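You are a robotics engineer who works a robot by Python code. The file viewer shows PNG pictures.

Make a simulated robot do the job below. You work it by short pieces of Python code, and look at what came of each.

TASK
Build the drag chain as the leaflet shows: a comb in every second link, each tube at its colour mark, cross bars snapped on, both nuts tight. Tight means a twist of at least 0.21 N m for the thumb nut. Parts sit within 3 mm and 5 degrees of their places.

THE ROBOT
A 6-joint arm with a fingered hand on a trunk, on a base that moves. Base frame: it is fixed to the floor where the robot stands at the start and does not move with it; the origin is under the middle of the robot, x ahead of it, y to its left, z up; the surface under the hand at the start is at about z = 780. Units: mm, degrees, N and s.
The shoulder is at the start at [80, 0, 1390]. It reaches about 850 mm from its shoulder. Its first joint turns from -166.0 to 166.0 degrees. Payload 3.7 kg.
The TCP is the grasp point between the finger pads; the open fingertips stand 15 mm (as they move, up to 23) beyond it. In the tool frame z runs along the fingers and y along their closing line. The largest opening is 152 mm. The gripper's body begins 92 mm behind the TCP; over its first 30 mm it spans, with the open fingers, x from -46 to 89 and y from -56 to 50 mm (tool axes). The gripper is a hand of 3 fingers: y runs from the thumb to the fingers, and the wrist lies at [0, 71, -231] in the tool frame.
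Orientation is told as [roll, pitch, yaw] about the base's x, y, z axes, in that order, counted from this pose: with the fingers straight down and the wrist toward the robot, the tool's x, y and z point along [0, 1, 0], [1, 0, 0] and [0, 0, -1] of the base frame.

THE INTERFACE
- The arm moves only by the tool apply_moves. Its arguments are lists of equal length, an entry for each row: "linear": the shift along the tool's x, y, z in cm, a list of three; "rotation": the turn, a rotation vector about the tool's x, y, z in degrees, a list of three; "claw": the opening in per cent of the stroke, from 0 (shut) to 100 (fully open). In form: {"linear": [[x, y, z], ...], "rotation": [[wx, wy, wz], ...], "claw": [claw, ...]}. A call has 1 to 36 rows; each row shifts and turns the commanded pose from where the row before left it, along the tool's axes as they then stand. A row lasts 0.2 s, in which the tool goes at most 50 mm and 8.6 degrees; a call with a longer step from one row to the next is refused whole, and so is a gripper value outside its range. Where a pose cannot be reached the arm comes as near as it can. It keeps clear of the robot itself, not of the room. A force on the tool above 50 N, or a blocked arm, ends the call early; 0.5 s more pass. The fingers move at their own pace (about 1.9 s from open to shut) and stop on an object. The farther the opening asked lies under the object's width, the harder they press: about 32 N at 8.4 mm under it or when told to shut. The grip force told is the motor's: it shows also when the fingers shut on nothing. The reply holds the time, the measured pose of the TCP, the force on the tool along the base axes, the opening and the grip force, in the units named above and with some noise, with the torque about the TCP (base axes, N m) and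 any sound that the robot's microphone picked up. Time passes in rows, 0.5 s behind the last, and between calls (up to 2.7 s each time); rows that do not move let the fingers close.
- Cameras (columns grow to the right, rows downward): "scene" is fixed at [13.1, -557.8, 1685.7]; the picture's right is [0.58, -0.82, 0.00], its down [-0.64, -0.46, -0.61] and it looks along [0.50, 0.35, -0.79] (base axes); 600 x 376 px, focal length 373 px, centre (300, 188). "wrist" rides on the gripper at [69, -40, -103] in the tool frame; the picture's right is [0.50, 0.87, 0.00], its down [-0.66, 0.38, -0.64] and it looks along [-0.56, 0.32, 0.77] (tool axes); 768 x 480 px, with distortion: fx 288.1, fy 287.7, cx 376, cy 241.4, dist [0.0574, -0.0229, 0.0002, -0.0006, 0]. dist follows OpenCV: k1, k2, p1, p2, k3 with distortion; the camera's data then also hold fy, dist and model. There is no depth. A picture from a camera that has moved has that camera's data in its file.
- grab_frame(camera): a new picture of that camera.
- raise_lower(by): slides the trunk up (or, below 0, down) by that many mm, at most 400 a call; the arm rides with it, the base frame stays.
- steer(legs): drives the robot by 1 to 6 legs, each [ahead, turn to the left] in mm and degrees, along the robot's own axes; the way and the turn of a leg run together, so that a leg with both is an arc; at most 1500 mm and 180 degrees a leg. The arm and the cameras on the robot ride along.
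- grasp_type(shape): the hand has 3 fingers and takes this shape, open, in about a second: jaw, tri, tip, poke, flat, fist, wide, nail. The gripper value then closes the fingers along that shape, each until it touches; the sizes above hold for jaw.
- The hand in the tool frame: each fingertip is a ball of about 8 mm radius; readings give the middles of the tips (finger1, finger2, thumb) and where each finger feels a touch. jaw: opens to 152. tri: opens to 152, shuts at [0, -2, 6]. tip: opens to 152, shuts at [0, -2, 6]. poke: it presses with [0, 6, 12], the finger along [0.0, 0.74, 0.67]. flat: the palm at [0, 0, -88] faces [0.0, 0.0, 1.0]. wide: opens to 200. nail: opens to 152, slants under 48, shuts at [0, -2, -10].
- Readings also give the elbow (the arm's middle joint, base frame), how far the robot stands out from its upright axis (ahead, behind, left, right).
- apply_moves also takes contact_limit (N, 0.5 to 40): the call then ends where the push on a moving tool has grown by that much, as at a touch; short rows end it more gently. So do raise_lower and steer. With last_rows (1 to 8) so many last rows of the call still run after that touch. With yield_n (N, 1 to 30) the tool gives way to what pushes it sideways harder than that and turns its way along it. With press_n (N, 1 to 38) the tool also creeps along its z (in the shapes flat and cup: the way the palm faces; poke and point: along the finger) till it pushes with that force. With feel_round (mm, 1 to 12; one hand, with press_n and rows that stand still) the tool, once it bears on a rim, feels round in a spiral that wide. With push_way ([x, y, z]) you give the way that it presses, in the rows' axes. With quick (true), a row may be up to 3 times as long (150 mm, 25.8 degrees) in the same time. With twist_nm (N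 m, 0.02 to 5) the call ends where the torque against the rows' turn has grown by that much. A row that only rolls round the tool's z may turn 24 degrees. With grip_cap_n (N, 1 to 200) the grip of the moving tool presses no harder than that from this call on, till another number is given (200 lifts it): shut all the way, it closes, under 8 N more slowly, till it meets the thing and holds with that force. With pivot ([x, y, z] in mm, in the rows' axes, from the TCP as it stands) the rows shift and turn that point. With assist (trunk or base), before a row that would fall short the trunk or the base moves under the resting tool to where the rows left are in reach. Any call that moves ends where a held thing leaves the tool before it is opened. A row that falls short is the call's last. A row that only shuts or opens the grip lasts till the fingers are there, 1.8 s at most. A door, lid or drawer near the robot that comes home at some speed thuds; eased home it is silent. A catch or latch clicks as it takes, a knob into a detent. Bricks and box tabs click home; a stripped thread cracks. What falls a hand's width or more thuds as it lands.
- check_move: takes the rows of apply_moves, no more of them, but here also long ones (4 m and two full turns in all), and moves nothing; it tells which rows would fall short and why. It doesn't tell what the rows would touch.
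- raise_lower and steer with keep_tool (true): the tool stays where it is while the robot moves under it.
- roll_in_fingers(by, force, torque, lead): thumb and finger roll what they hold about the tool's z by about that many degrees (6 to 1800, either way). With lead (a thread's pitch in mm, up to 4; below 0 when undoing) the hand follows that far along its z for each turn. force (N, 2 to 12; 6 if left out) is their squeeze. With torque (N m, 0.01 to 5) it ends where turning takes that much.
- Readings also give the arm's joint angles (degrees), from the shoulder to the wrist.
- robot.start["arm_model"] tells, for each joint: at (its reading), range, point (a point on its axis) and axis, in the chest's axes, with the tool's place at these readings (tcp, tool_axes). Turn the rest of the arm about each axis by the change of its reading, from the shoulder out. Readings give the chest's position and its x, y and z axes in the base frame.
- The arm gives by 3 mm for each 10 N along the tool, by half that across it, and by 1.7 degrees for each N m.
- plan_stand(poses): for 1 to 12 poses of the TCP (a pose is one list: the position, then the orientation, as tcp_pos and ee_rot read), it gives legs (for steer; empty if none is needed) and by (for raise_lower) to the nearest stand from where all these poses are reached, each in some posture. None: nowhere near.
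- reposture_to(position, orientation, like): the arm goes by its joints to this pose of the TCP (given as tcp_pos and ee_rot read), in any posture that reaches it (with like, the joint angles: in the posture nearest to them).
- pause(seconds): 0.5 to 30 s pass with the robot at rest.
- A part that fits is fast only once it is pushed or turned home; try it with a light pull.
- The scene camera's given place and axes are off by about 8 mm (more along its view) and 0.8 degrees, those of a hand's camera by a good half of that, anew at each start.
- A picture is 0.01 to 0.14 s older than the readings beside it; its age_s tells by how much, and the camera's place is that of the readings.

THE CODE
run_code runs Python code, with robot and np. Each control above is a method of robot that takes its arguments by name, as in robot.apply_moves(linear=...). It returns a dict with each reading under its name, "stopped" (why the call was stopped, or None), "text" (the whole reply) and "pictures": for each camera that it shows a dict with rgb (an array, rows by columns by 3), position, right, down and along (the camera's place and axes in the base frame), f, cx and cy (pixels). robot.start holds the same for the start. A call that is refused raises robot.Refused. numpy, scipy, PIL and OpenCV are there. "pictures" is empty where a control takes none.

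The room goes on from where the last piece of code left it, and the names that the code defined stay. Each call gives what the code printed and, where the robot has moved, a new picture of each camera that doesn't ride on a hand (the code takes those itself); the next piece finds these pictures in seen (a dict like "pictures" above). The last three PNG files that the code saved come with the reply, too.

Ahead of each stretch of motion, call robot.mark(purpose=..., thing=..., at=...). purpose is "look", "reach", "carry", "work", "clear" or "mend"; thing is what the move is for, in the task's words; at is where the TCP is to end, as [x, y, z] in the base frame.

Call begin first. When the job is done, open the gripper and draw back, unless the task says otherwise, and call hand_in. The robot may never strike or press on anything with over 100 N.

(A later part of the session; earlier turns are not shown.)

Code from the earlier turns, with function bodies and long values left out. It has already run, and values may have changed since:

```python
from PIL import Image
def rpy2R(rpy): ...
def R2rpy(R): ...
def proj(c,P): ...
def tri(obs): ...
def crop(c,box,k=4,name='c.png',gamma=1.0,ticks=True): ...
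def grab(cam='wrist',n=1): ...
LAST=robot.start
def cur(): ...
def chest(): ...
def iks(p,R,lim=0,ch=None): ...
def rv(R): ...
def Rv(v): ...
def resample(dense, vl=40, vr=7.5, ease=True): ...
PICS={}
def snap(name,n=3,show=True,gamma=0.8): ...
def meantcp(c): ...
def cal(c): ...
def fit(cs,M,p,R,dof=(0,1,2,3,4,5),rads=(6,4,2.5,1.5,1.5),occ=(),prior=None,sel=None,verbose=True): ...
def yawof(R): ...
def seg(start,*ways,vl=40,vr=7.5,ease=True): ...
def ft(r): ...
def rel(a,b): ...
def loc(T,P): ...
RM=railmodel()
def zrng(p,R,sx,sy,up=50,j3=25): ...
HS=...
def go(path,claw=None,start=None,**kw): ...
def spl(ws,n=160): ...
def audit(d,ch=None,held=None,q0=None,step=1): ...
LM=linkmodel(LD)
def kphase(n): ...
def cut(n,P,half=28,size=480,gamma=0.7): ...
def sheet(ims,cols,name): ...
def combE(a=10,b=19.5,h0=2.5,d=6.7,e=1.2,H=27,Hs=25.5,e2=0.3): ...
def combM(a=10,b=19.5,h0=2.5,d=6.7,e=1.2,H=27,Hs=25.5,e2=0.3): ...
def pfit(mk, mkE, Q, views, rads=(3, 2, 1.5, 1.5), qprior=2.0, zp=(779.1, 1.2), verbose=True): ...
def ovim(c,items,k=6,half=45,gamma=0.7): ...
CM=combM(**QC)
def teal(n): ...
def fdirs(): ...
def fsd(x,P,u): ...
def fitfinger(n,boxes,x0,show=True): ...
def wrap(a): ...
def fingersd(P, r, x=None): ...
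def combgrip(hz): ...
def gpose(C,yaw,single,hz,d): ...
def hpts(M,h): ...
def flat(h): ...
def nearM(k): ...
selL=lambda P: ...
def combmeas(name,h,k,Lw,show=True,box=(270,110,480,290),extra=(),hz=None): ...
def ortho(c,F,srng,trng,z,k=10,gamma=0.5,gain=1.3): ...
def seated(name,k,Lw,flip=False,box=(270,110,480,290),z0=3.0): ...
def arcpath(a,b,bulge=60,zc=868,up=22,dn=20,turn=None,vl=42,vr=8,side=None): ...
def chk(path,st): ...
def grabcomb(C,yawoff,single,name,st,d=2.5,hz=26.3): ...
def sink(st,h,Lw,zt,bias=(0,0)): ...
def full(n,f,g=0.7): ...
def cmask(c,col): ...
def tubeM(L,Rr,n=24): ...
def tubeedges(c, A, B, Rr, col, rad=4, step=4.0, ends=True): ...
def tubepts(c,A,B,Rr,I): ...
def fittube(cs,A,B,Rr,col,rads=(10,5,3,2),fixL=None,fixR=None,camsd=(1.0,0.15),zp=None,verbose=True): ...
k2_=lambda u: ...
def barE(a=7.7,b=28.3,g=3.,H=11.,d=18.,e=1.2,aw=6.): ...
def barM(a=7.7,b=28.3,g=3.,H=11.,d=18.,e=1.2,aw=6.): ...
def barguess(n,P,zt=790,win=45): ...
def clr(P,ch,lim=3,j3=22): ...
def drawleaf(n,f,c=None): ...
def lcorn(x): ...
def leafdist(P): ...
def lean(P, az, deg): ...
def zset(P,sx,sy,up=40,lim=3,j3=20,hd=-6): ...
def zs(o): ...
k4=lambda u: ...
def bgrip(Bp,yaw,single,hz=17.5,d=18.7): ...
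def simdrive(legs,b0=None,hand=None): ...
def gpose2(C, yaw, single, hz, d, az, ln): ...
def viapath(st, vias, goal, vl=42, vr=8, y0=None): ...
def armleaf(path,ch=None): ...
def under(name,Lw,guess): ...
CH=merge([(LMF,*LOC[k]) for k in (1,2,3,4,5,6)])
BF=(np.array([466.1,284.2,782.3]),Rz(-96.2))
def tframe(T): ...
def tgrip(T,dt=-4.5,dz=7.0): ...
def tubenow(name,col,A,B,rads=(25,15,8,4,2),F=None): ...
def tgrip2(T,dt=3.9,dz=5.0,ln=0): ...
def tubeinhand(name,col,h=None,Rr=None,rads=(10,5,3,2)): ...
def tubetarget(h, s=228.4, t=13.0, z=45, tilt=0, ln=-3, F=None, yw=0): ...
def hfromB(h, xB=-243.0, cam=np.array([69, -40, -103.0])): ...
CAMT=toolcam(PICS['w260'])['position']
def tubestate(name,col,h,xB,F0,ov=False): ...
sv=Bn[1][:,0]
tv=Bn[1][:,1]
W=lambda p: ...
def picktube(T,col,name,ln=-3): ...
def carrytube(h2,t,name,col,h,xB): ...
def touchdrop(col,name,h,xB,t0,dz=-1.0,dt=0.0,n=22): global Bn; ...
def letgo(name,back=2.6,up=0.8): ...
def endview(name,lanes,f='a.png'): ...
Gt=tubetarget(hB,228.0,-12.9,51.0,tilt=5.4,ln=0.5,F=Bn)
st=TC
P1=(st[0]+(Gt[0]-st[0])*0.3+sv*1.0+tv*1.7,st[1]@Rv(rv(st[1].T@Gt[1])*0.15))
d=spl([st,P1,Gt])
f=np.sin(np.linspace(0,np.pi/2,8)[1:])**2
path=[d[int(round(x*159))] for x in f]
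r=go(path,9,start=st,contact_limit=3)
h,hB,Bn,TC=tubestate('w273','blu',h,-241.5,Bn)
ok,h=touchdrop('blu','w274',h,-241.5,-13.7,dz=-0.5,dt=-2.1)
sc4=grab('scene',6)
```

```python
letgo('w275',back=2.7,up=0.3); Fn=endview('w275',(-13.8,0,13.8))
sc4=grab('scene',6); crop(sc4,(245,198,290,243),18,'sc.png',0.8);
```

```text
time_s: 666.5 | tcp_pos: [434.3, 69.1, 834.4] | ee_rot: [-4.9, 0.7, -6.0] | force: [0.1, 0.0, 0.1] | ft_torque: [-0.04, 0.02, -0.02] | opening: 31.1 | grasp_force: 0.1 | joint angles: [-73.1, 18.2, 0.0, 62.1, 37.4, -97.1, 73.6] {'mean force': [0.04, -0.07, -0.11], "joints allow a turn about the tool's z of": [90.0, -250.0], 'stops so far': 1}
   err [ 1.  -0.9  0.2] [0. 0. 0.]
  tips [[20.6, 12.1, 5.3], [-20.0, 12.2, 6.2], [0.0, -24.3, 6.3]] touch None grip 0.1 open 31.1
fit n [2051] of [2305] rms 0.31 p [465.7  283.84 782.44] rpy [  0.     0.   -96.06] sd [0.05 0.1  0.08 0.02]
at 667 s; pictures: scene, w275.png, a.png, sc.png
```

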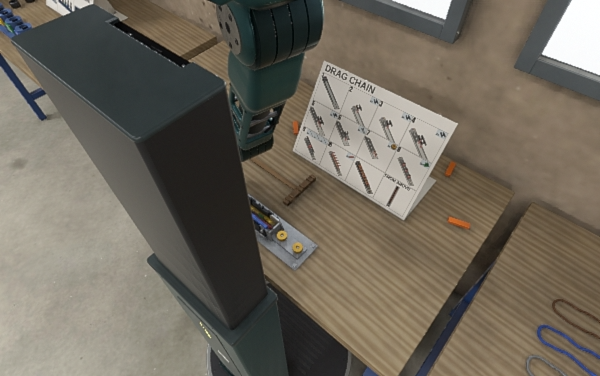

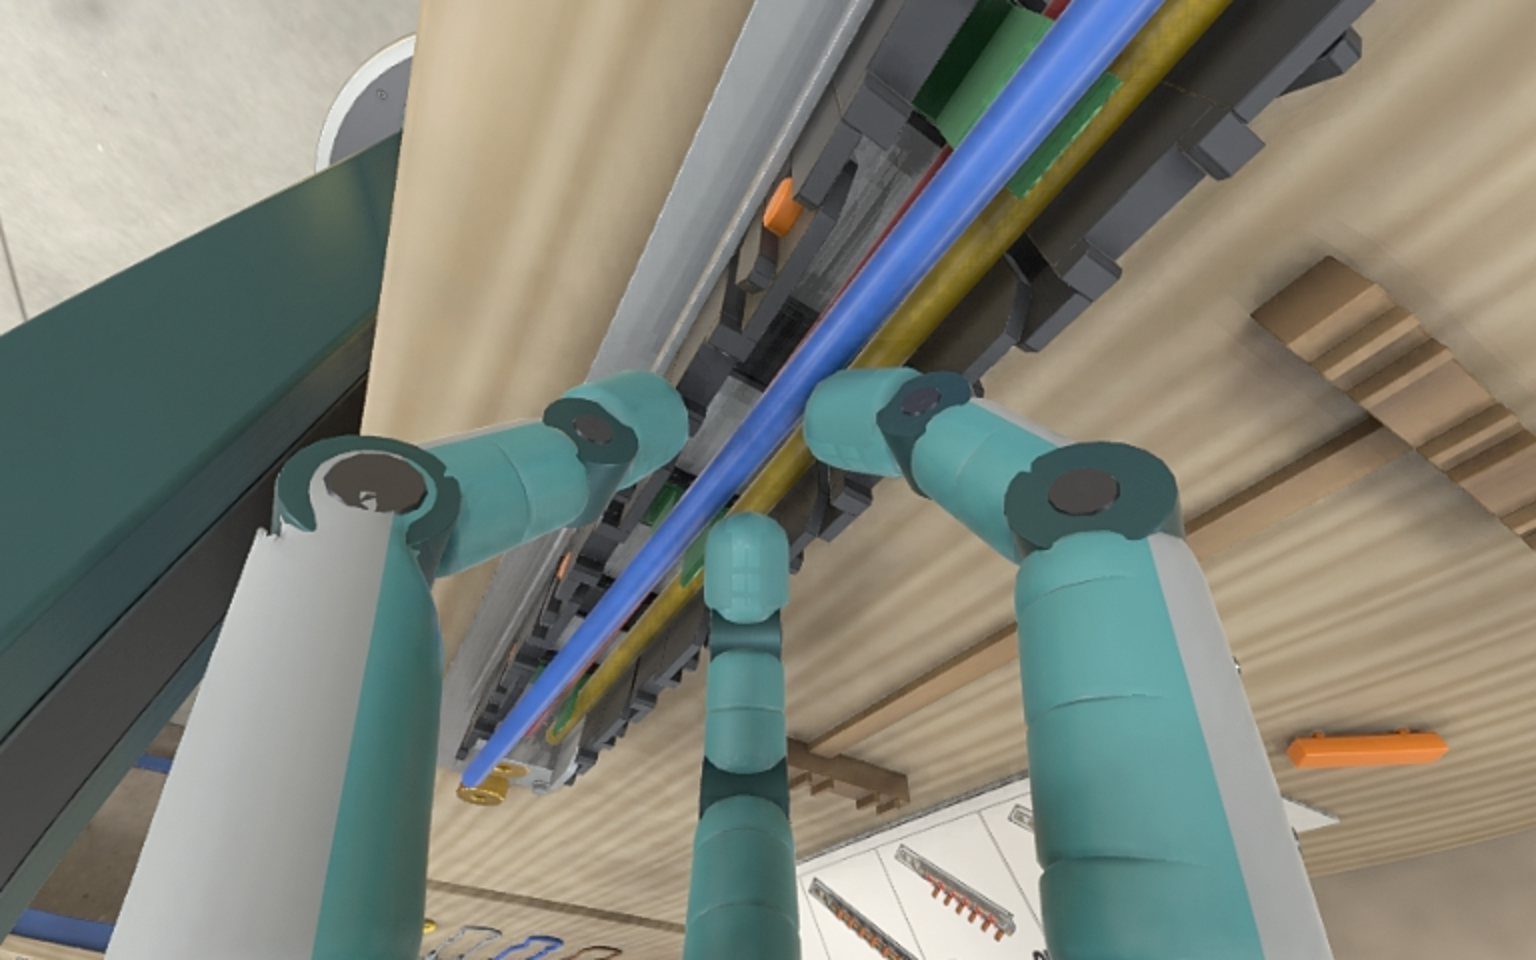

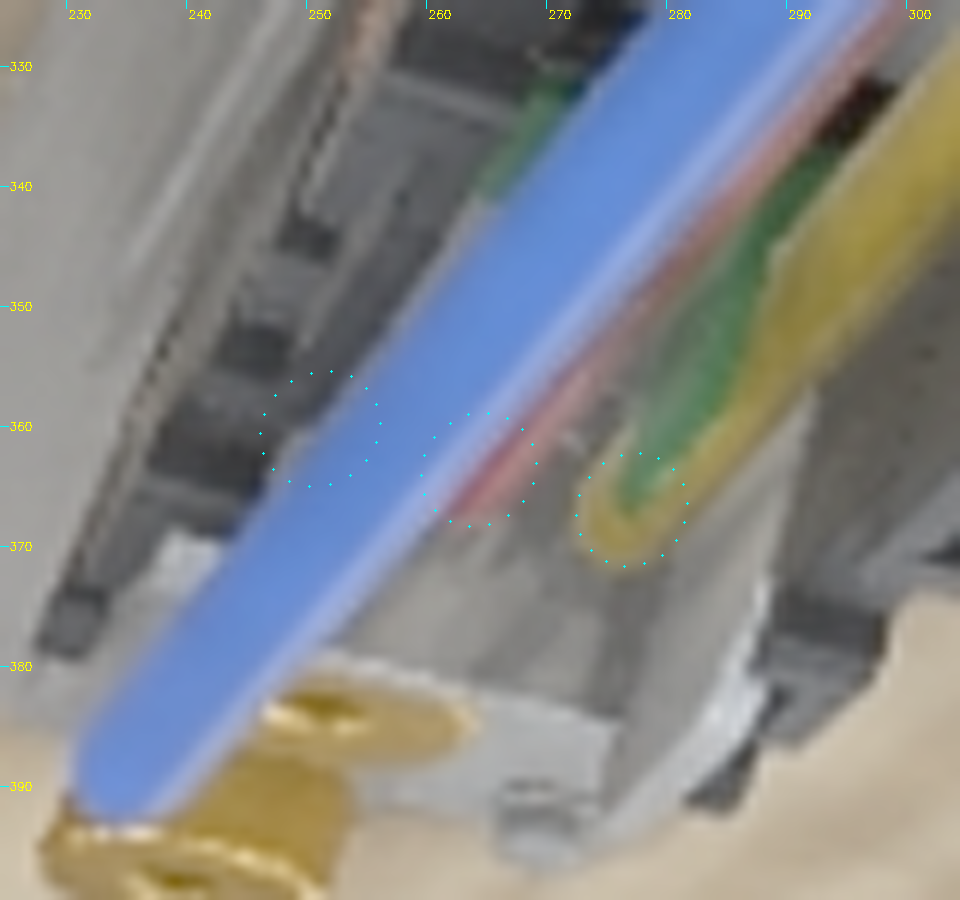

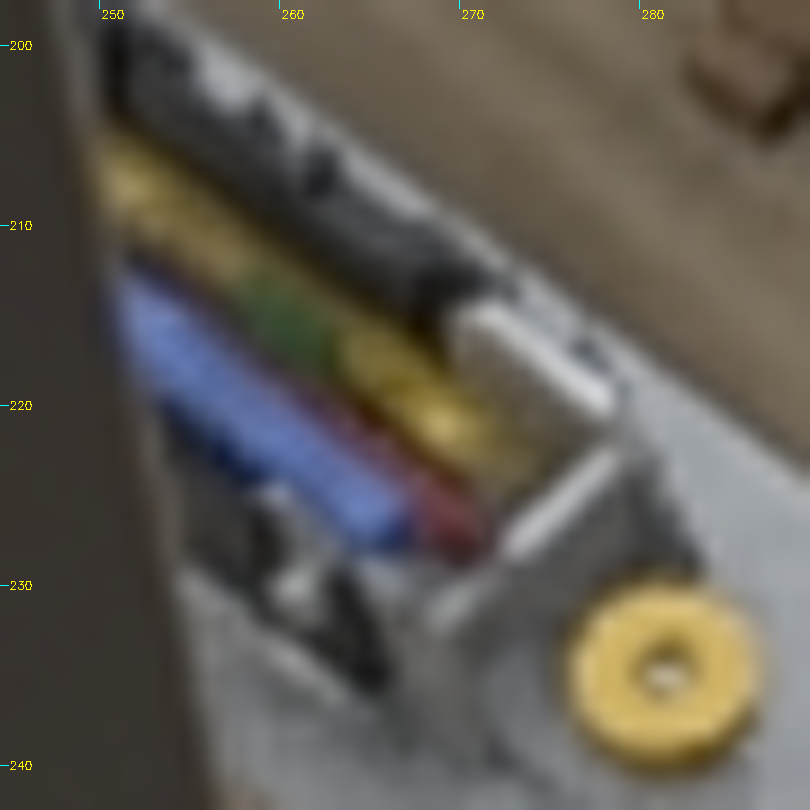

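```python
snap('w276',show=False)
for n in ('w275','w276'):
    c=cal(n); Fn=fit(c,CH,Bn[0],Bn[1],dof=(0,1,2,5),rads=(4,2.5,1.5,1.5),verbose=False); W=lambda p:Fn[0]+Fn[1]@np.array(p,float)
    for Rr in (4.8,4.9):
        T=fittube([c],W([-18,0,30]),W([466,-17,38]),Rr,'blu',rads=(15,8,4,2),fixL=484.5,fixR=Rr,camsd=(0.01,0.01),verbose=False); A,B=loc(Fn,T[0])[0],loc(Fn,T[1])[0]; print(n,Rr,A.round(1),B.round(1))
    cp_=loc(Fn,c['position'])[0]; print('cam',cp_.round(1))
    # the sight plane, cut at given heights
    for s in (-15,5,140,228,280,419,467):
        P=A+(B-A)*(s-A[0])/(B[0]-A[0]); nrm=np.cross(A-cp_,B-cp_)
        print(s,'fit t,z',P[1:].round(1),' t at z=24,30,33,36,39:',[round(float(cp_[1]-(nrm[0]*(s-cp_[0])+nrm[2]*(z-cp_[2]))/nrm[1]),1) for z in (24,30,33,36,39)])
uvB=proj(c,T[1]); print(uvB)
for uv in [(266.8+1.3,227.3+1.0),(266.8+0.5,227.3+1.3)]:
    P,e=tri([(c,uvB),(sc4,np.array(uv))]); print(e,loc(Fn,P).round(1))
crop(c,(400,0,620,150),6,'a.png',0.6);
```

```text
w275 4.8 [-20.7   3.2  28.7] [463.2 -18.2  39.7]
w275 4.9 [-13.2   3.1  28.3] [470.8 -17.6  37.4]
cam [139.9 -45.8 139.7]
-15 fit t,z [ 3.1 28.3]  t at z=24,30,33,36,39: [4.8, 2.5, 1.3, 0.1, -1.1]
5 fit t,z [ 2.3 28.6]  t at z=24,30,33,36,39: [4.1, 1.7, 0.6, -0.6, -1.8]
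140 fit t,z [-3.5 31.2]  t at z=24,30,33,36,39: [-0.7, -3.0, -4.2, -5.4, -6.5]
228 fit t,z [-7.2 32.8]  t at z=24,30,33,36,39: [-3.8, -6.1, -7.3, -8.5, -9.6]
280 fit t,z [-9.4 33.8]  t at z=24,30,33,36,39: [-5.6, -8.0, -9.1, -10.3, -11.5]
419 fit t,z [-15.4  36.4]  t at z=24,30,33,36,39: [-10.5, -12.9, -14.0, -15.2, -16.4]
467 fit t,z [-17.4  37.3]  t at z=24,30,33,36,39: [-12.2, -14.6, -15.7, -16.9, -18.1]
w276 4.8 [-19.9   2.9  29.4] [464.  -18.2  39.5]
w276 4.9 [-14.8   3.9  26.5] [469.1 -17.7  37.9]
cam [139.9 -45.8 139.7]
-15 fit t,z [ 3.9 26.5]  t at z=24,30,33,36,39: [4.9, 2.5, 1.4, 0.2, -1.0]
5 fit t,z [ 3. 27.]  t at z=24,30,33,36,39: [4.2, 1.8, 0.6, -0.5, -1.7]
140 fit t,z [-3.  30.1]  t at z=24,30,33,36,39: [-0.6, -3.0, -4.1, -5.3, -6.5]
228 fit t,z [-7.  32.2]  t at z=24,30,33,36,39: [-3.8, -6.1, -7.3, -8.4, -9.6]
280 fit t,z [-9.3 33.4]  t at z=24,30,33,36,39: [-5.6, -7.9, -9.1, -10.3, -11.5]
419 fit t,z [-15.5  36.7]  t at z=24,30,33,36,39: [-10.5, -12.9, -14.0, -15.2, -16.4]
467 fit t,z [-17.6  37.8]  t at z=24,30,33,36,39: [-12.2, -14.6, -15.7, -16.9, -18.1]
[236.13693338 387.11907469]
[0.57, 0.57] [[467.1 -17.4  38.7]]
[0.43, 0.43] [[465.9 -18.4  38.7]]
at 667 s; pictures: a.png
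```

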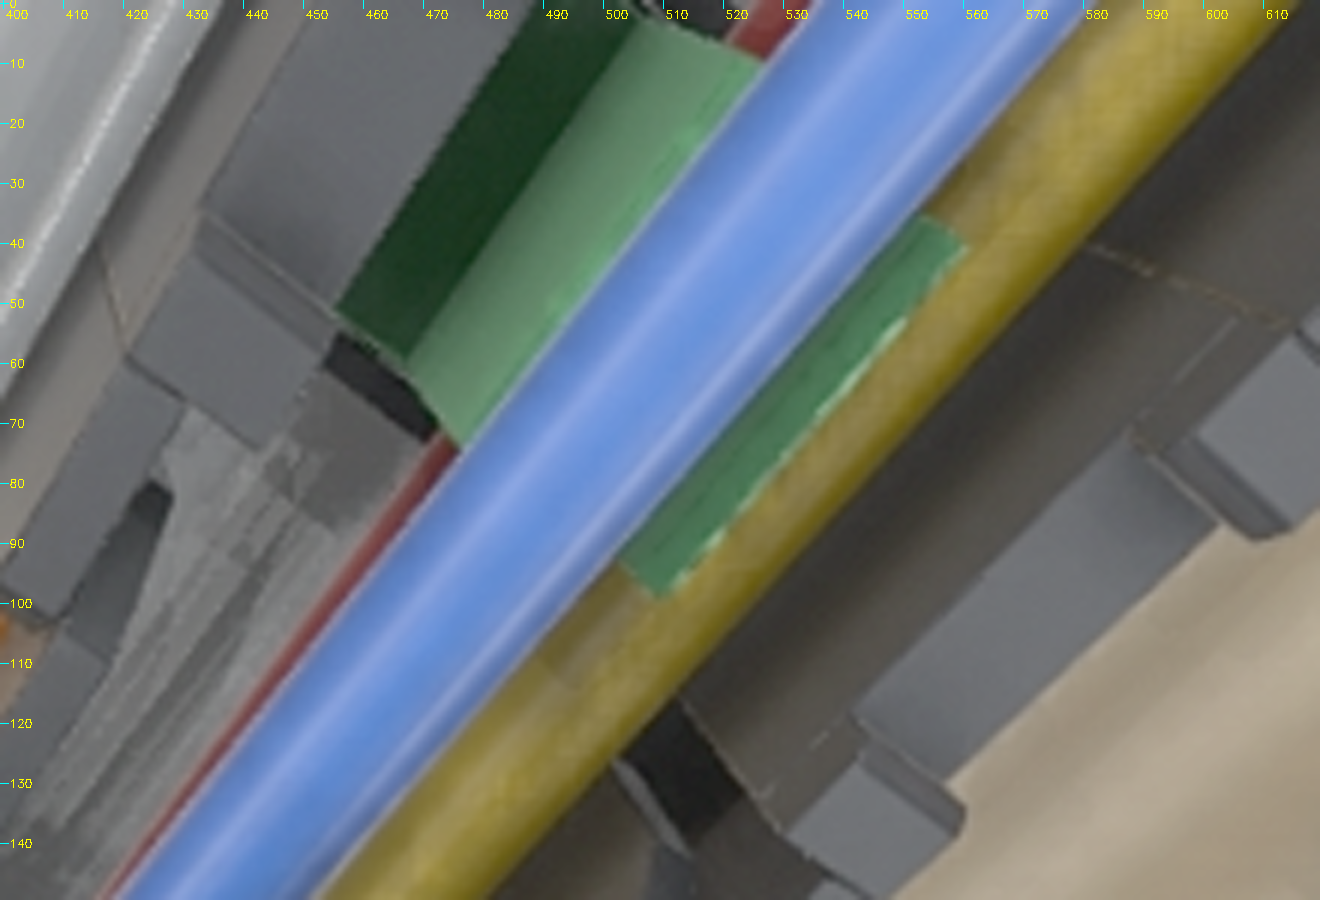

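```python
Bn=Fn
for sld in RM.solids: print('rail',np.array(sld).min(0).round(1),np.array(sld).max(0).round(1))
for sld in LM.solids: print('link',np.array(sld).min(0).round(1),np.array(sld).max(0).round(1))
for sld in CM.solids: print('comb',np.array(sld).min(0).round(1),np.array(sld).max(0).round(1))
yw=yawof(Bn[1])+60
def f2pose(s,t,z,r_=65.0,yw=yw):
    R=rpy2R([0,0,yw]); return Bn[0]+Bn[1]@[s,t,z]-R@np.array([-0.866*r_,0.5*r_,6.2]),R
for z in (55,31.5):
    P=f2pose(112,12,z); print(P[0].round(1),[q.round(1).tolist() for q in iks(*P,0) if q[5]<0])
print([ (n,PICS[n]['fingertips']) for n in PICS if 'fingertips' in PICS[n] and abs(PICS[n]['fingertips'][2][1])>50][:12])
```

```text
rail [14.8 24.2  0. ] [29.9 28.5 34.9]
rail [29.9 24.2  0. ] [40.  28.5 12. ]
rail [40.  24.2  0. ] [50.2 28.5 34.9]
rail [-44.  20.   0.] [14.8 28.5 34.9]
rail [ 14.8 -28.5   0. ] [ 29.9 -24.2  34.9]
rail [ 29.9 -28.5   0. ] [ 40.  -24.2  12. ]
rail [ 40.  -28.5   0. ] [ 50.2 -24.2  34.9]
rail [-44.  -28.5   0. ] [ 14.8 -20.   34.9]
rail [-44. -20.   0.] [-15.5  20.   34.9]
rail [-45.  -47.   -3.5] [596.4  47.    0. ]
rail [-30.  30.   0.] [477.6  32.   10. ]
rail [-30. -32.   0.] [477.6 -30.   10. ]
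rail [-44.5 -20.2  34.9] [-16.   20.2  37.9]
link [-13.4 -20.    0. ] [13.4 20.   3. ]
link [-13.4 -20.    3. ] [-10.4  20.    4.7]
link [ 10.4 -20.    3. ] [13.4 20.   4.7]
link [-14.8  20.    0. ] [14.8 28.5 31. ]
link [-14.8  20.   31. ] [-8.4 28.5 34.9]
link [ 8.4 20.  31. ] [14.8 28.5 34.9]
link [14.8 24.2  0. ] [28.8 28.5 34.9]
link [28.8 24.2  0. ] [39.5 28.5 12. ]
link [39.5 24.2  0. ] [50.2 28.5 34.9]
link [-49.3  20.    0. ] [-14.8  23.4  34.9]
link [-39.2  23.4  12.4] [-29.2  28.5  22.4]
link [-14.8 -28.5   0. ] [ 14.8 -20.   31. ]
link [-14.8 -28.5  31. ] [ -8.4 -20.   34.9]
link [  8.4 -28.5  31. ] [ 14.8 -20.   34.9]
link [ 14.8 -28.5   0. ] [ 28.8 -24.2  34.9]
link [ 28.8 -28.5   0. ] [ 39.5 -24.2  12. ]
link [ 39.5 -28.5   0. ] [ 50.2 -24.2  34.9]
link [-49.3 -23.4   0. ] [-14.8 -20.   34.9]
link [-39.2 -28.5  12.4] [-29.2 -23.4  22.4]
comb [ -9.8 -19.2   0. ] [ 9.8 19.2  3.4]
comb [-9.8 -8.1  3.4] [ 9.8 -5.4 24.3]
comb [-9.8  5.4  3.4] [ 9.8  8.1 24.3]
[472.7 235.8 843.6] []
[472.7 235.8 820.1] []
[('w1', [[72.6, 41.8, 6.2], [-72.6, 41.5, 6.2], [0.6, -84.7, 5.8]]), ('w2', [[72.6, 41.8, 6.2], [-72.6, 41.5, 6.2], [0.6, -84.7, 5.8]]), ('w3', [[56.4, 33.5, 6.4], [-56.5, 33.4, 6.1], [0.4, -64.5, 6.4]]), ('w4', [[56.4, 33.5, 6.4], [-56.5, 33.4, 6.1], [0.4, -64.5, 6.4]]), ('w5', [[48.3, 27.5, 5.9], [-47.0, 26.9, 6.1], [-0.4, -56.0, 6.0]]), ('w65', [[73.2, 41.9, 6.5], [-72.7, 41.8, 6.3], [0.2, -84.3, 5.8]])]
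at 667 s; pictures: none, as the robot has not moved
```

```python
sh=chest()[0]+chest()[1]@[80,0,0]
for nm,P in (('f2 -36',f2pose(112,12,31.5)),('f2 -30',f2pose(112,12,31.5,yw=yw+6)),('f2 -42',f2pose(112,12,31.5,yw=yw-6)),('now',cur())):
    print(nm,zrng(P[0],P[1],sh[0],sh[1],up=25,j3=20))
for ln,az in ((5,-96),(8,-96),(10,-96)):
    P=f2pose(112,12,31.5); tip=Bn[0]+Bn[1]@[112,12,31.5]; R=lean(P,az,ln)[1]; P=(tip-R@np.array([-0.866*65,32.5,6.2]),R); print(ln,zrng(P[0],P[1],sh[0],sh[1],up=25,j3=20))
def f1pose(s,t,z,r_=65.0):
    R=rpy2R([0,0,yawof(Bn[1])+120]); return Bn[0]+Bn[1]@[s,t,z]-R@np.array([0.866*r_,0.5*r_,6.2]),R
P=f1pose(112,12,31.5); print('f1',P[0].round(),zrng(P[0],P[1],sh[0],sh[1],up=25,j3=20),[q.round(1).tolist() for dz in (0,25) for q in iks(P[0]+[0,0,dz],P[1],0) if q[5]<0])
```

```text
f2 -36 R1180-1380
f2 -30 R1180-1380
f2 -42 R1180-1390
now R1400-1480
5 R1180-1410
8 R1180-1430
10 R1180-1440
f1 [459. 107. 820.] R1430-1460 [[-74.2, 35.5, 0.0, 28.4, 26.6, -94.5, 38.7], [-74.2, 30.4, 0.0, 44.4, 27.4, -104.2, 43.7]]
at 667 s; pictures: none, as the robot has not moved
```

```python
Pn=f1pose(117,11.2,31.0); Hv=f1pose(117,11.2,53)
robot.mark(purpose='mend',thing='blue tube',at=Pn[0].round(1).tolist())
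st=cur(); a=(st[0]+[0,0,9],st[1])
path=[(st[0]+[0,0,4],st[1]),a]+seg(a,Hv,vl=14,vr=6.5); n=len(path); audit(path)
cl=[20,20]+list(np.linspace(32,75,n-3))+[75]
r=go(path,cl,start=st); ft(r)
c=snap('w277',show=True); c=cal('w277'); TC=meantcp(PICS['w277'])
Fn=fit(c,CH,Bn[0],Bn[1],dof=(0,1,2,5),rads=(4,2.5,1.5,1.5)); W=lambda p:Fn[0]+Fn[1]@np.array(p,float)
print([loc(Fn,TC[0]+TC[1]@np.array(p))[0].round(1).tolist() for p in LAST['fingertips']])
T=fittube([c],W([-18,3.3,28]),W([466,-17.7,38.5]),4.85,'blu',rads=(8,4,2),fixL=484.5,fixR=4.85,camsd=(0.01,0.01),verbose=False); print(loc(Fn,T[0]).round(1),loc(Fn,T[1]).round(1))
```

```text
q min [ -74.   17.   45.   27. -104.   44.] max [-73.  29.  65.  38. -98.  75.] jump 6.5 leaf 233.0 wall 494.0 low [818, 823, 823, 823, 823, 823, 824, 824]
time_s: 668.6 | tcp_pos: [455.6, 101.1, 843.3] | ee_rot: [-0.1, -0.1, 23.9] | force: [0.6, 0.4, 0.7] | ft_torque: [0.0, -0.01, -0.01] | opening: 107.2 | grasp_force: 0.0 | joint angles: [-74.3, 29.7, 0.0, 44.8, 27.4, -103.9, 43.8] {"joints allow a turn about the tool's z of": [120.0, -220.0], 'stops so far': 1}
   err [-2.  -0.6  1.7] [-0.05 -0.13 -0.04]
  tips [[54.9, 32.0, 6.5], [-55.4, 32.3, 5.7], [0.5, -63.7, 6.5]] touch None grip 0.0 open 107.2
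fit n [1771] of [2148] rms 0.32 p [466.35 283.58 782.15] rpy [  0.    0.  -96.2] sd [0.04 0.08 0.08 0.02]
[[118.6, 9.5, 53.5], [214.0, 64.9, 54.4], [213.6, -46.2, 53.5]]
[[-16.1   1.8  20.3]] [[468.3   5.1  12.1]]
at 669 s; pictures: scene, w277.png
```

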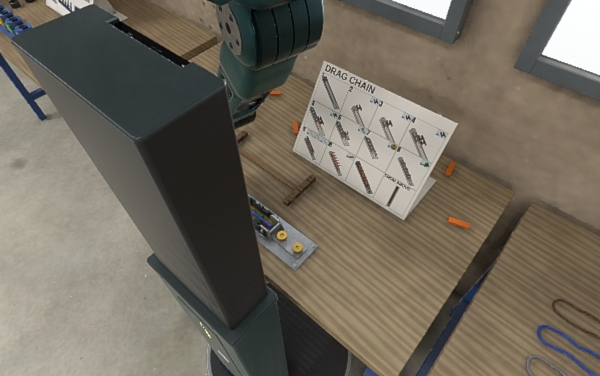

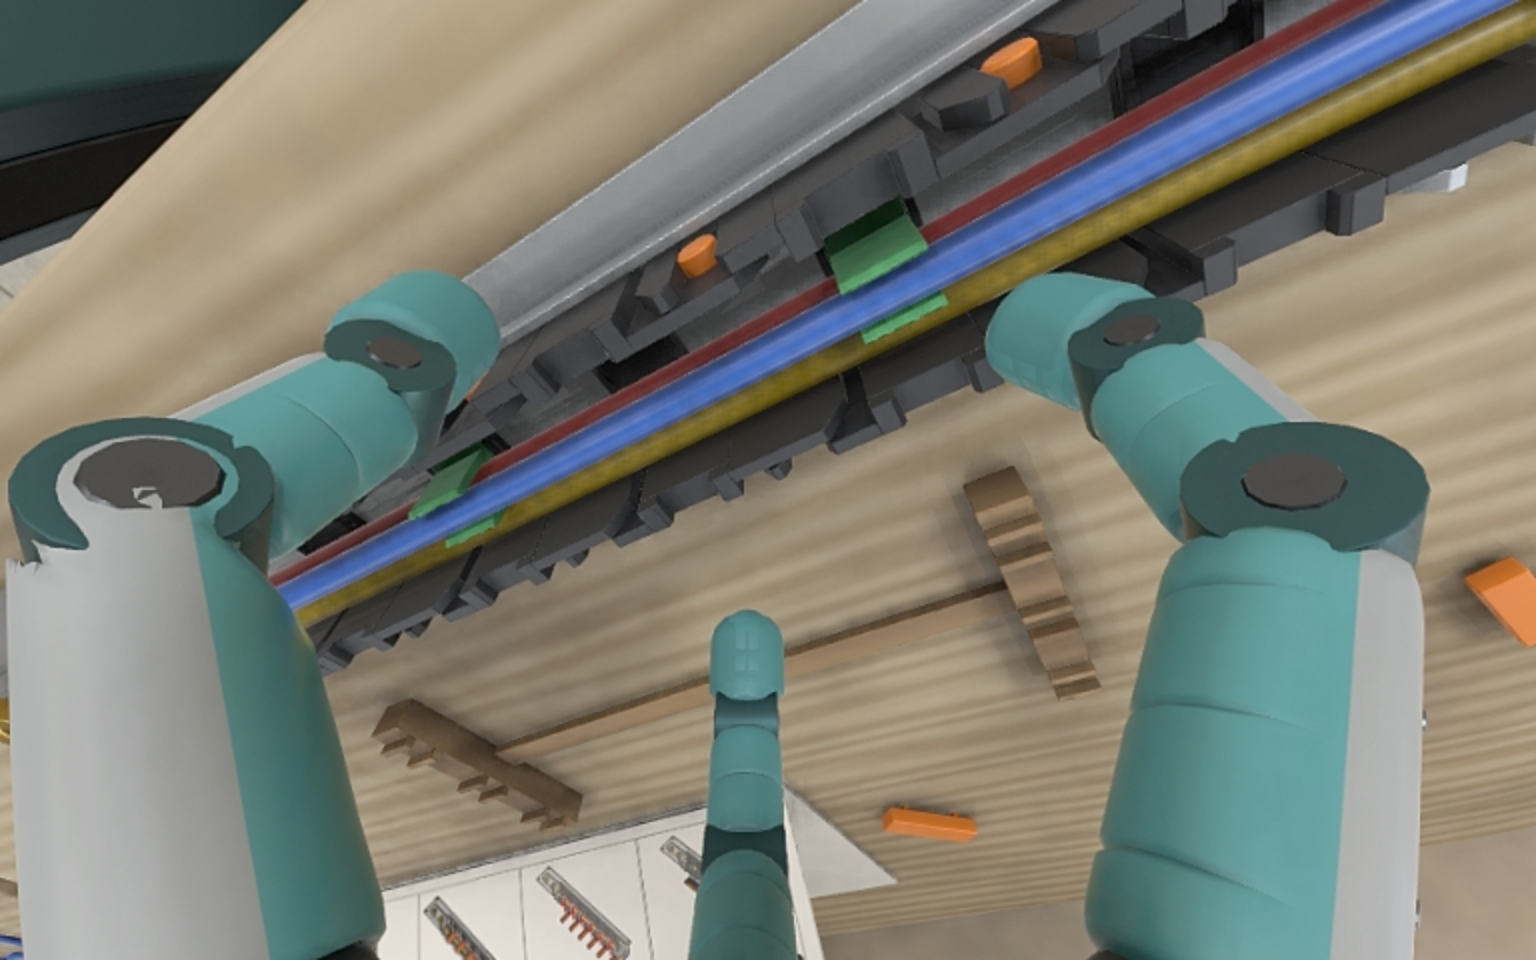

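```python
Bn=Fn
T=fittube([c],W([-18,0,21]),W([466,0,21]),4.8,'blu',rads=(8,4,2),fixL=484.5,fixR=4.8,camsd=(0.01,0.01),verbose=False); A,B=loc(Fn,T[0])[0],loc(Fn,T[1])[0]; print(A.round(1),B.round(1))
cp_=loc(Fn,c['position'])[0]; nrm=np.cross(A-cp_,B-cp_); print(cp_.round(1))
for s in (0,140,280,419): print(s,'z at t=0:',round(float(cp_[2]-(nrm[0]*(s-cp_[0])+nrm[1]*(0-cp_[1]))/nrm[2]),1))
crop(c,(330,60,560,220),6,'a.png',0.6)
sc4=grab('scene',6); crop(sc4,(240,190,290,243),16,'sc.png',0.8);
```

```text
[-17.3   1.3  21.3] [467.1   4.9  12.4]
[141.5 -59.4 153.7]
0 z at t=0: 24.2
140 z at t=0: 23.9
280 z at t=0: 23.6
419 z at t=0: 23.2
at 669 s; pictures: a.png, sc.png
```

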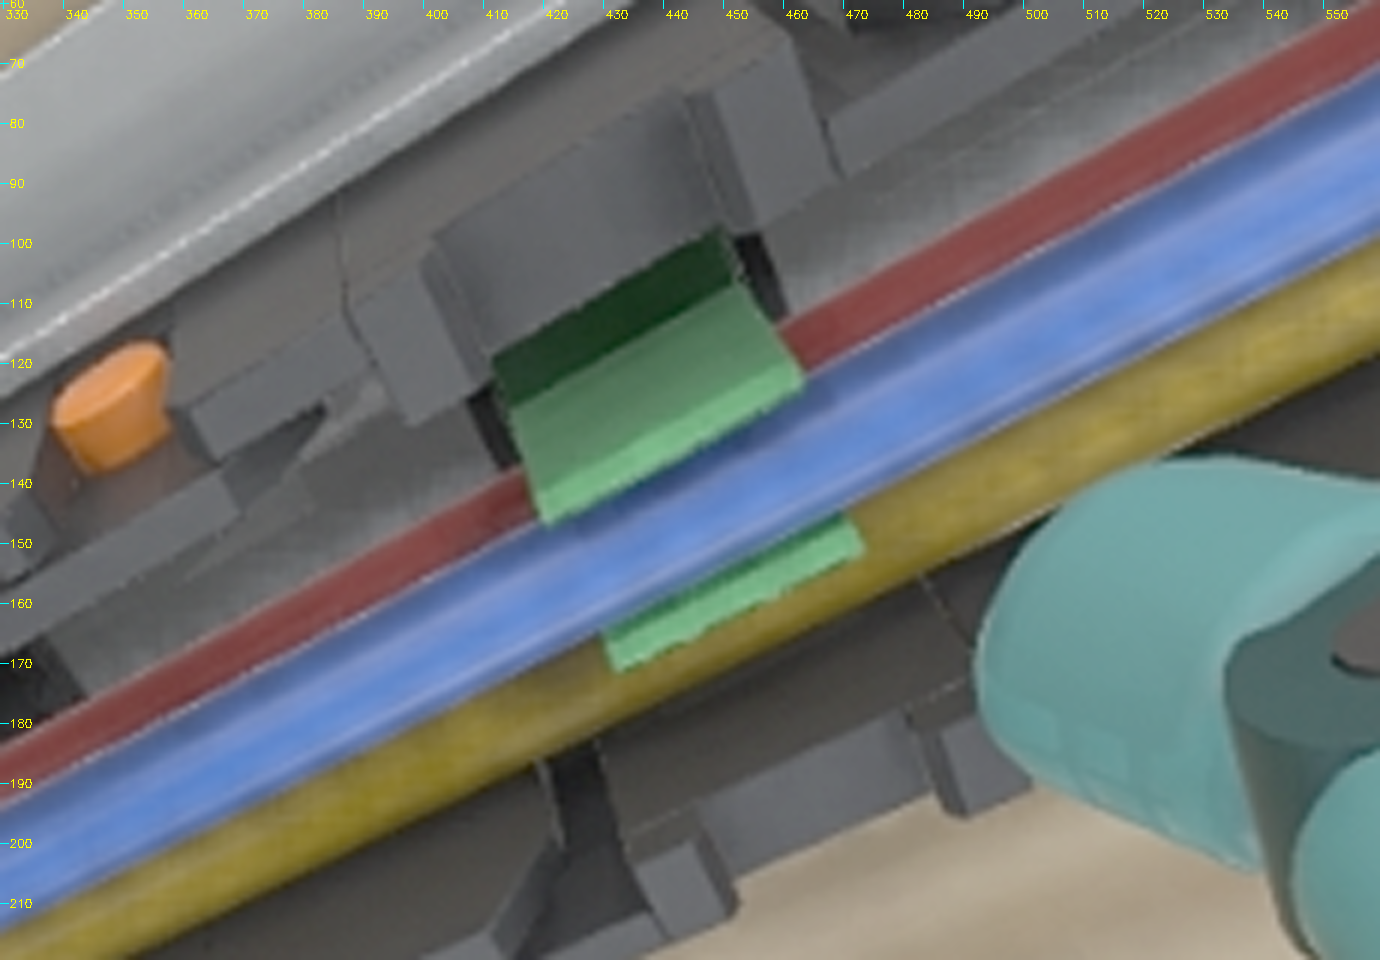

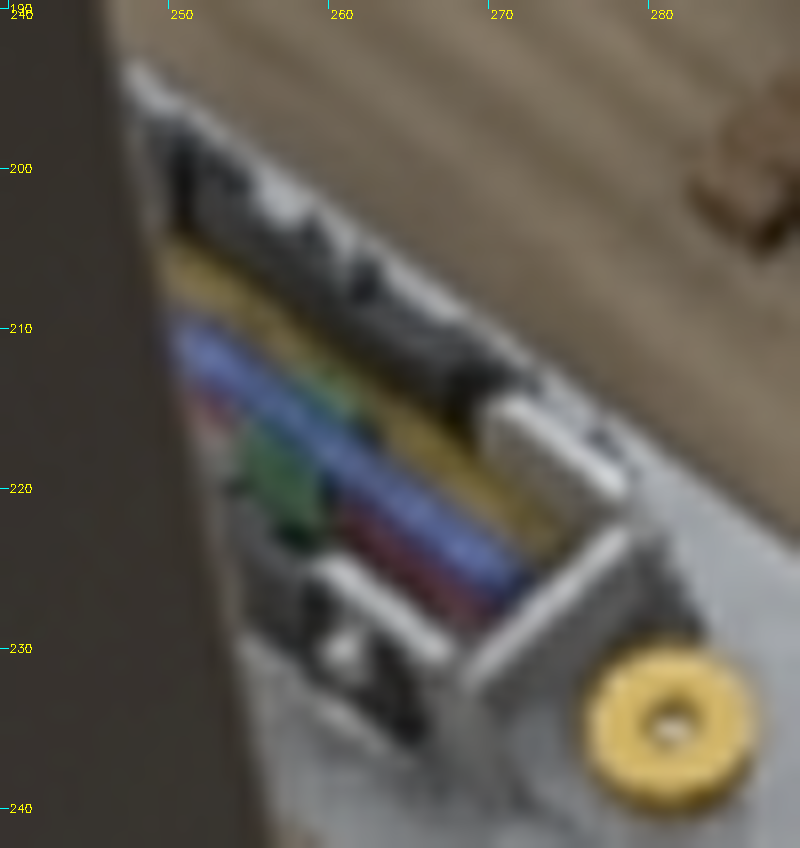

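```python
def fpose(which,s,t,z,r_=64.0,roll=10,F=None,pitch=0):
    F=F or Bn; y=yawof(F[1]); R=rpy2R([0,0,y+(120 if which==1 else 60)]); R=Rv(F[1][:,0]*roll)@Rv(F[1][:,1]*pitch)@R
    return F[0]+F[1]@[s,t,z]-R@np.array([0.866*r_*(1 if which==1 else -1),0.5*r_,6.3]),R
for which in (1,2):
  for roll in (0,10,15):
    for pitch in (0,-8,8):
        P=fpose(which,226,11.5,24,roll=roll,pitch=pitch); P2=fpose(which,226,-10,56,roll=roll,pitch=pitch)
        print(which,roll,pitch,P[0].round(),'top lean t',(Bn[1].T@(-P[1][:,2])).round(2),[[q[[3,5]].round().tolist() for q in iks(*p_,0) if q[5]<0] for p_ in (P,P2)])
print(HS.shape)
```

```text
1 0 0 [446.  -6. 812.] top lean t [0. 0. 1.] [[[71.0, -111.0]], []]
1 0 -8 [447.  -4. 821.] top lean t [-0.14  0.    0.99] [[[63.0, -115.0]], []]
1 0 8 [446.  -6. 803.] top lean t [ 0.14 -0.    0.99] [[[76.0, -106.0]], [[87.0, -111.0]]]
1 10 0 [445.  -6. 812.] top lean t [ 0.   -0.17  0.98] [[[76.0, -107.0]], [[86.0, -113.0]]]
1 10 -8 [444.  -4. 821.] top lean t [-0.14 -0.17  0.98] [[[69.0, -112.0]], []]
1 10 8 [447.  -6. 804.] top lean t [ 0.14 -0.17  0.98] [[[81.0, -101.0]], [[91.0, -107.0]]]
1 15 0 [445.  -6. 812.] top lean t [ 0.   -0.26  0.97] [[[78.0, -105.0]], [[87.0, -111.0]]]
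1 15 -8 [443.  -4. 821.] top lean t [-0.14 -0.26  0.96] [[[70.0, -110.0]], []]
1 15 8 [447.  -6. 804.] top lean t [ 0.14 -0.26  0.96] [[[83.0, -99.0]], [[92.0, -105.0]]]
2 0 0 [460. 121. 812.] top lean t [0. 0. 1.] [[[55.0, -71.0]], [[68.0, -76.0]]]
2 0 -8 [460. 122. 803.] top lean t [-0.14  0.    0.99] [[[36.0, -69.0]], [[55.0, -77.0]]]
2 0 8 [460. 120. 821.] top lean t [ 0.14 -0.    0.99] [[[66.0, -70.0]], [[77.0, -73.0]]]
2 10 0 [459. 121. 812.] top lean t [ 0.   -0.17  0.98] [[[61.0, -67.0]], [[72.0, -72.0]]]
2 10 -8 [461. 121. 804.] top lean t [-0.14 -0.17  0.98] [[[46.0, -66.0]], [[60.0, -74.0]]]
2 10 8 [457. 120. 821.] top lean t [ 0.14 -0.17  0.98] [[[71.0, -64.0]], [[81.0, -69.0]]]
2 15 0 [459. 121. 812.] top lean t [ 0.   -0.26  0.97] [[[63.0, -64.0]], [[73.0, -71.0]]]
2 15 -8 [461. 121. 804.] top lean t [-0.14 -0.26  0.96] [[[48.0, -64.0]], [[61.0, -72.0]]]
2 15 8 [456. 120. 821.] top lean t [ 0.14 -0.26  0.96] [[[72.0, -62.0]], [[82.0, -67.0]]]
(10, 4)
at 669 s; pictures: none, as the robot has not moved
```

```python
Hv=fpose(2,226,11.6,47,r_=68.5,roll=10); Pn=fpose(2,226,11.6,24,r_=68.5,roll=10)
robot.mark(purpose='mend',thing='blue tube',at=Pn[0].round(1).tolist())
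st=cur(); mid=((st[0]+Hv[0])/2+[0,0,3],st[1]@Rv(rv(st[1].T@Hv[1])/2))
path=resample(spl([st,mid,Hv]),20,8); x,y=path[-2],path[-1]; path=path[:-1]+[(x[0]+(y[0]-x[0])*f,x[1]@Rv(rv(x[1].T@y[1])*f)) for f in (0.75,1)]
def tipsat(P,r_): return [loc(Bn,P[0]+P[1]@np.array(v))[0].round().tolist() for v in ([0.866*r_,0.5*r_,6.3],[-0.866*r_,0.5*r_,6.3],[0,-r_,6.3])]
for p_ in path[::3]: print(tipsat(p_,68))
r=go(path,80,start=st); ft(r)
def tipstate(name,i=1,show=True):
    global Bn
    snap(name,show=show); c=cal(name); TC=meantcp(PICS[name]); Bn=fit(c,CH,Bn[0],Bn[1],dof=(0,1,2,5),rads=(4,2.5,1.5,1.5),verbose=False)
    print('frame',rel(BF,Bn)[0].round(1),rv(rel(BF,Bn)[1]).round(2),'tips',[loc(Bn,TC[0]+TC[1]@np.array(p))[0].round(1).tolist() for p in LAST['fingertips']])
    if LAST.get('touch'): print('touch',[None if p is None else loc(Bn,TC[0]+TC[1]@np.array(p))[0].round(1).tolist() for p in LAST['touch']])
    return c,TC
c,TC=tipstate('w278')
```

```text
[[113.0, 14.0, 55.0], [219.0, 66.0, 55.0], [211.0, -52.0, 54.0]]
[[110.0, 40.0, 58.0], [228.0, 48.0, 56.0], [176.0, -57.0, 49.0]]
[[117.0, 62.0, 58.0], [229.0, 24.0, 51.0], [140.0, -53.0, 41.0]]
[[124.0, 70.0, 57.0], [226.0, 12.0, 47.0], [124.0, -46.0, 37.0]]
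time_s: 671.0 | tcp_pos: [458.8, 125.9, 835.3] | ee_rot: [5.1, -8.7, -36.5] | force: [-0.7, 1.4, -0.3] | ft_torque: [-0.01, -0.01, 0.0] | opening: 119.6 | grasp_force: 0.0 | joint angles: [-78.1, 16.9, 0.0, 66.0, 30.1, -70.8, 98.9] {"joints allow a turn about the tool's z of": [50.0, -70.0], 'stops so far': 1}
   err [-1.   0.  -0.1] [ 0.02 -0.08  0.09]
  tips [[58.6, 34.1, 6.8], [-59.6, 33.7, 6.3], [0.6, -69.5, 5.4]] touch None grip 0.0 open 119.6
frame [ 0.2 -0.5 -0.4] [ 0.    0.   -0.04] tips [[123.5, 70.6, 56.1], [225.7, 12.1, 46.2], [122.1, -46.5, 36.7]]
at 671 s; pictures: scene, w278.png
```

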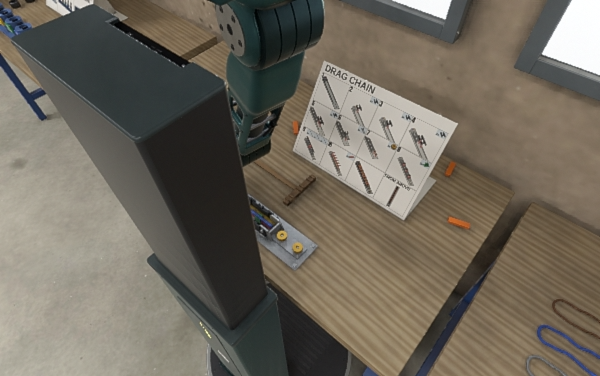

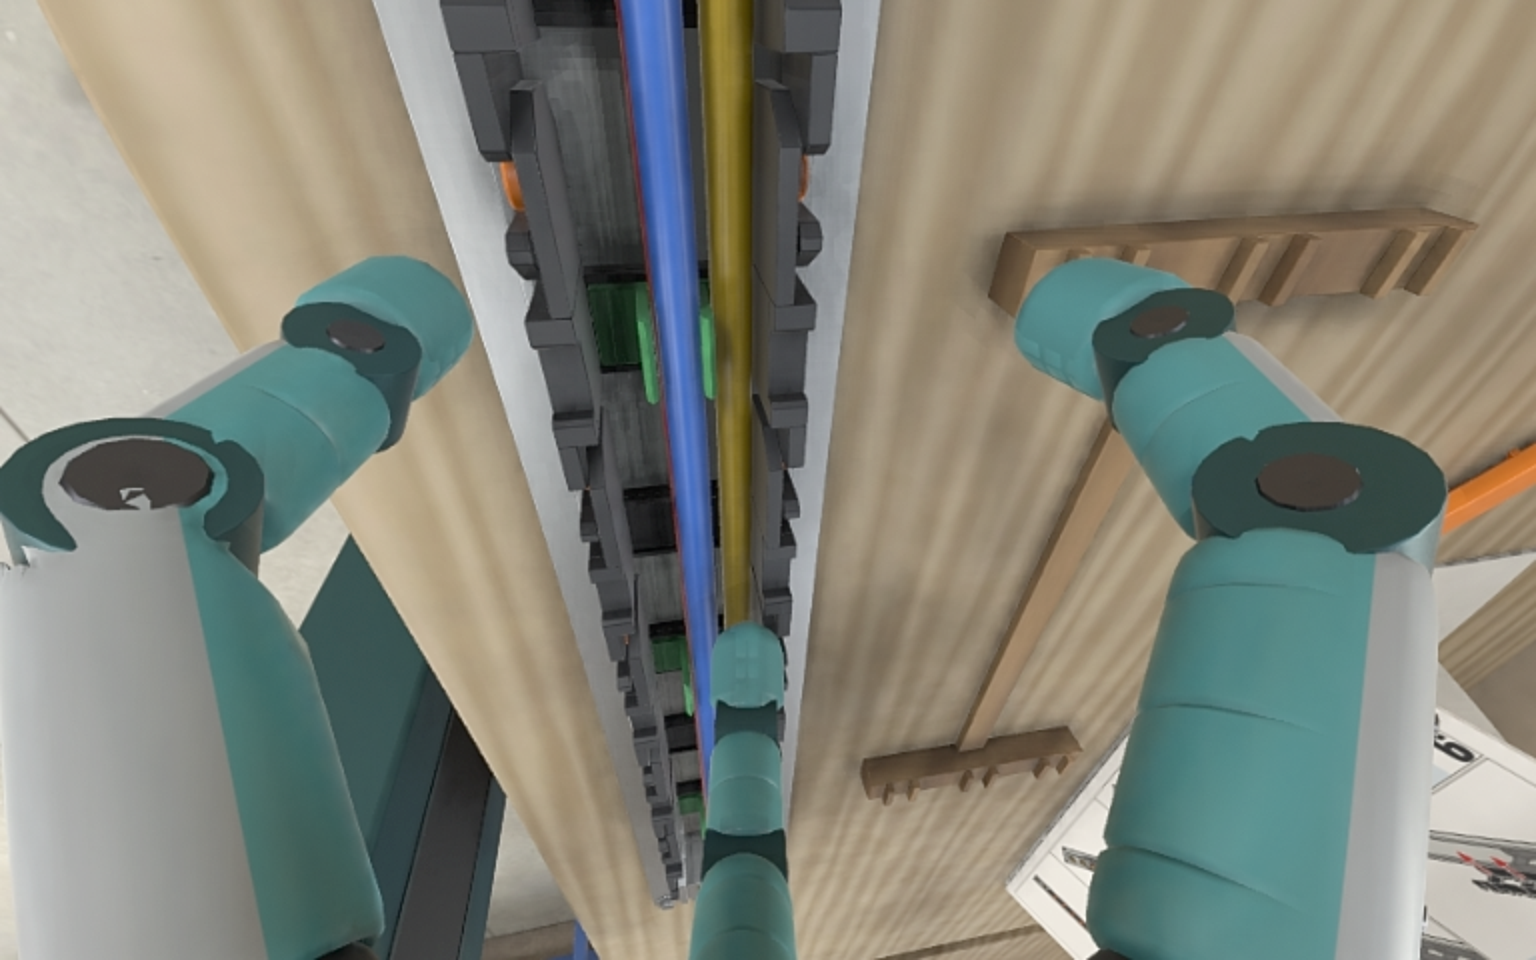

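```python
def lanes(c,F,col,z0,t0,Rr=4.8,ss=(70,140,226,280,419)):
    W=lambda p:F[0]+F[1]@np.array(p,float)
    T=fittube([c],W([-18,t0,z0]),W([466,t0,z0]),Rr,col,rads=(8,4,2),fixL=484.5,fixR=Rr,camsd=(0.01,0.01),verbose=False); A,B=loc(F,T[0])[0],loc(F,T[1])[0]
    cp_=loc(F,c['position'])[0]; nrm=np.cross(A-cp_,B-cp_)
    print(col,'free',[(s,)+tuple((A+(B-A)*(s-A[0])/(B[0]-A[0]))[1:].round(1)) for s in ss][0::2],'t at z0',[round(float(cp_[1]-(nrm[0]*(s-cp_[0])+nrm[2]*(z0-cp_[2]))/nrm[1]),1) for s in ss])
    return A,B
print(loc(Bn,c['position']).round(1))
lanes(c,Bn,'blu',20.9,0); lanes(c,Bn,'yel',11.2,13.8)
ims=[ortho(c,Bn,(120,160),(-30,30),z,k=14) for z in (26,6.4)]
Image.fromarray(np.hstack(ims)).save('a.png')
crop(c,(300,270,420,380),9,'b.png',0.6);
print(proj(c,TC[0]+TC[1]@np.array(LAST['fingertips'][1])))
```

```text
[[ 77.6  -4.1 145. ]]
blu free [(70, np.float64(1.1), np.float64(22.4)), (226, np.float64(1.3), np.float64(18.2)), (419, np.float64(1.5), np.float64(13.0))] t at z0 [1.2, 1.2, 1.2, 1.2, 1.1]
yel free [(70, np.float64(17.4), np.float64(-13.3)), (226, np.float64(18.7), np.float64(-26.0)), (419, np.float64(20.3), np.float64(-41.6))] t at z0 [14.1, 13.9, 13.7, 13.5, 13.2]
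[372.82501812 325.89507443]
at 671 s; pictures: a.png, b.png
```

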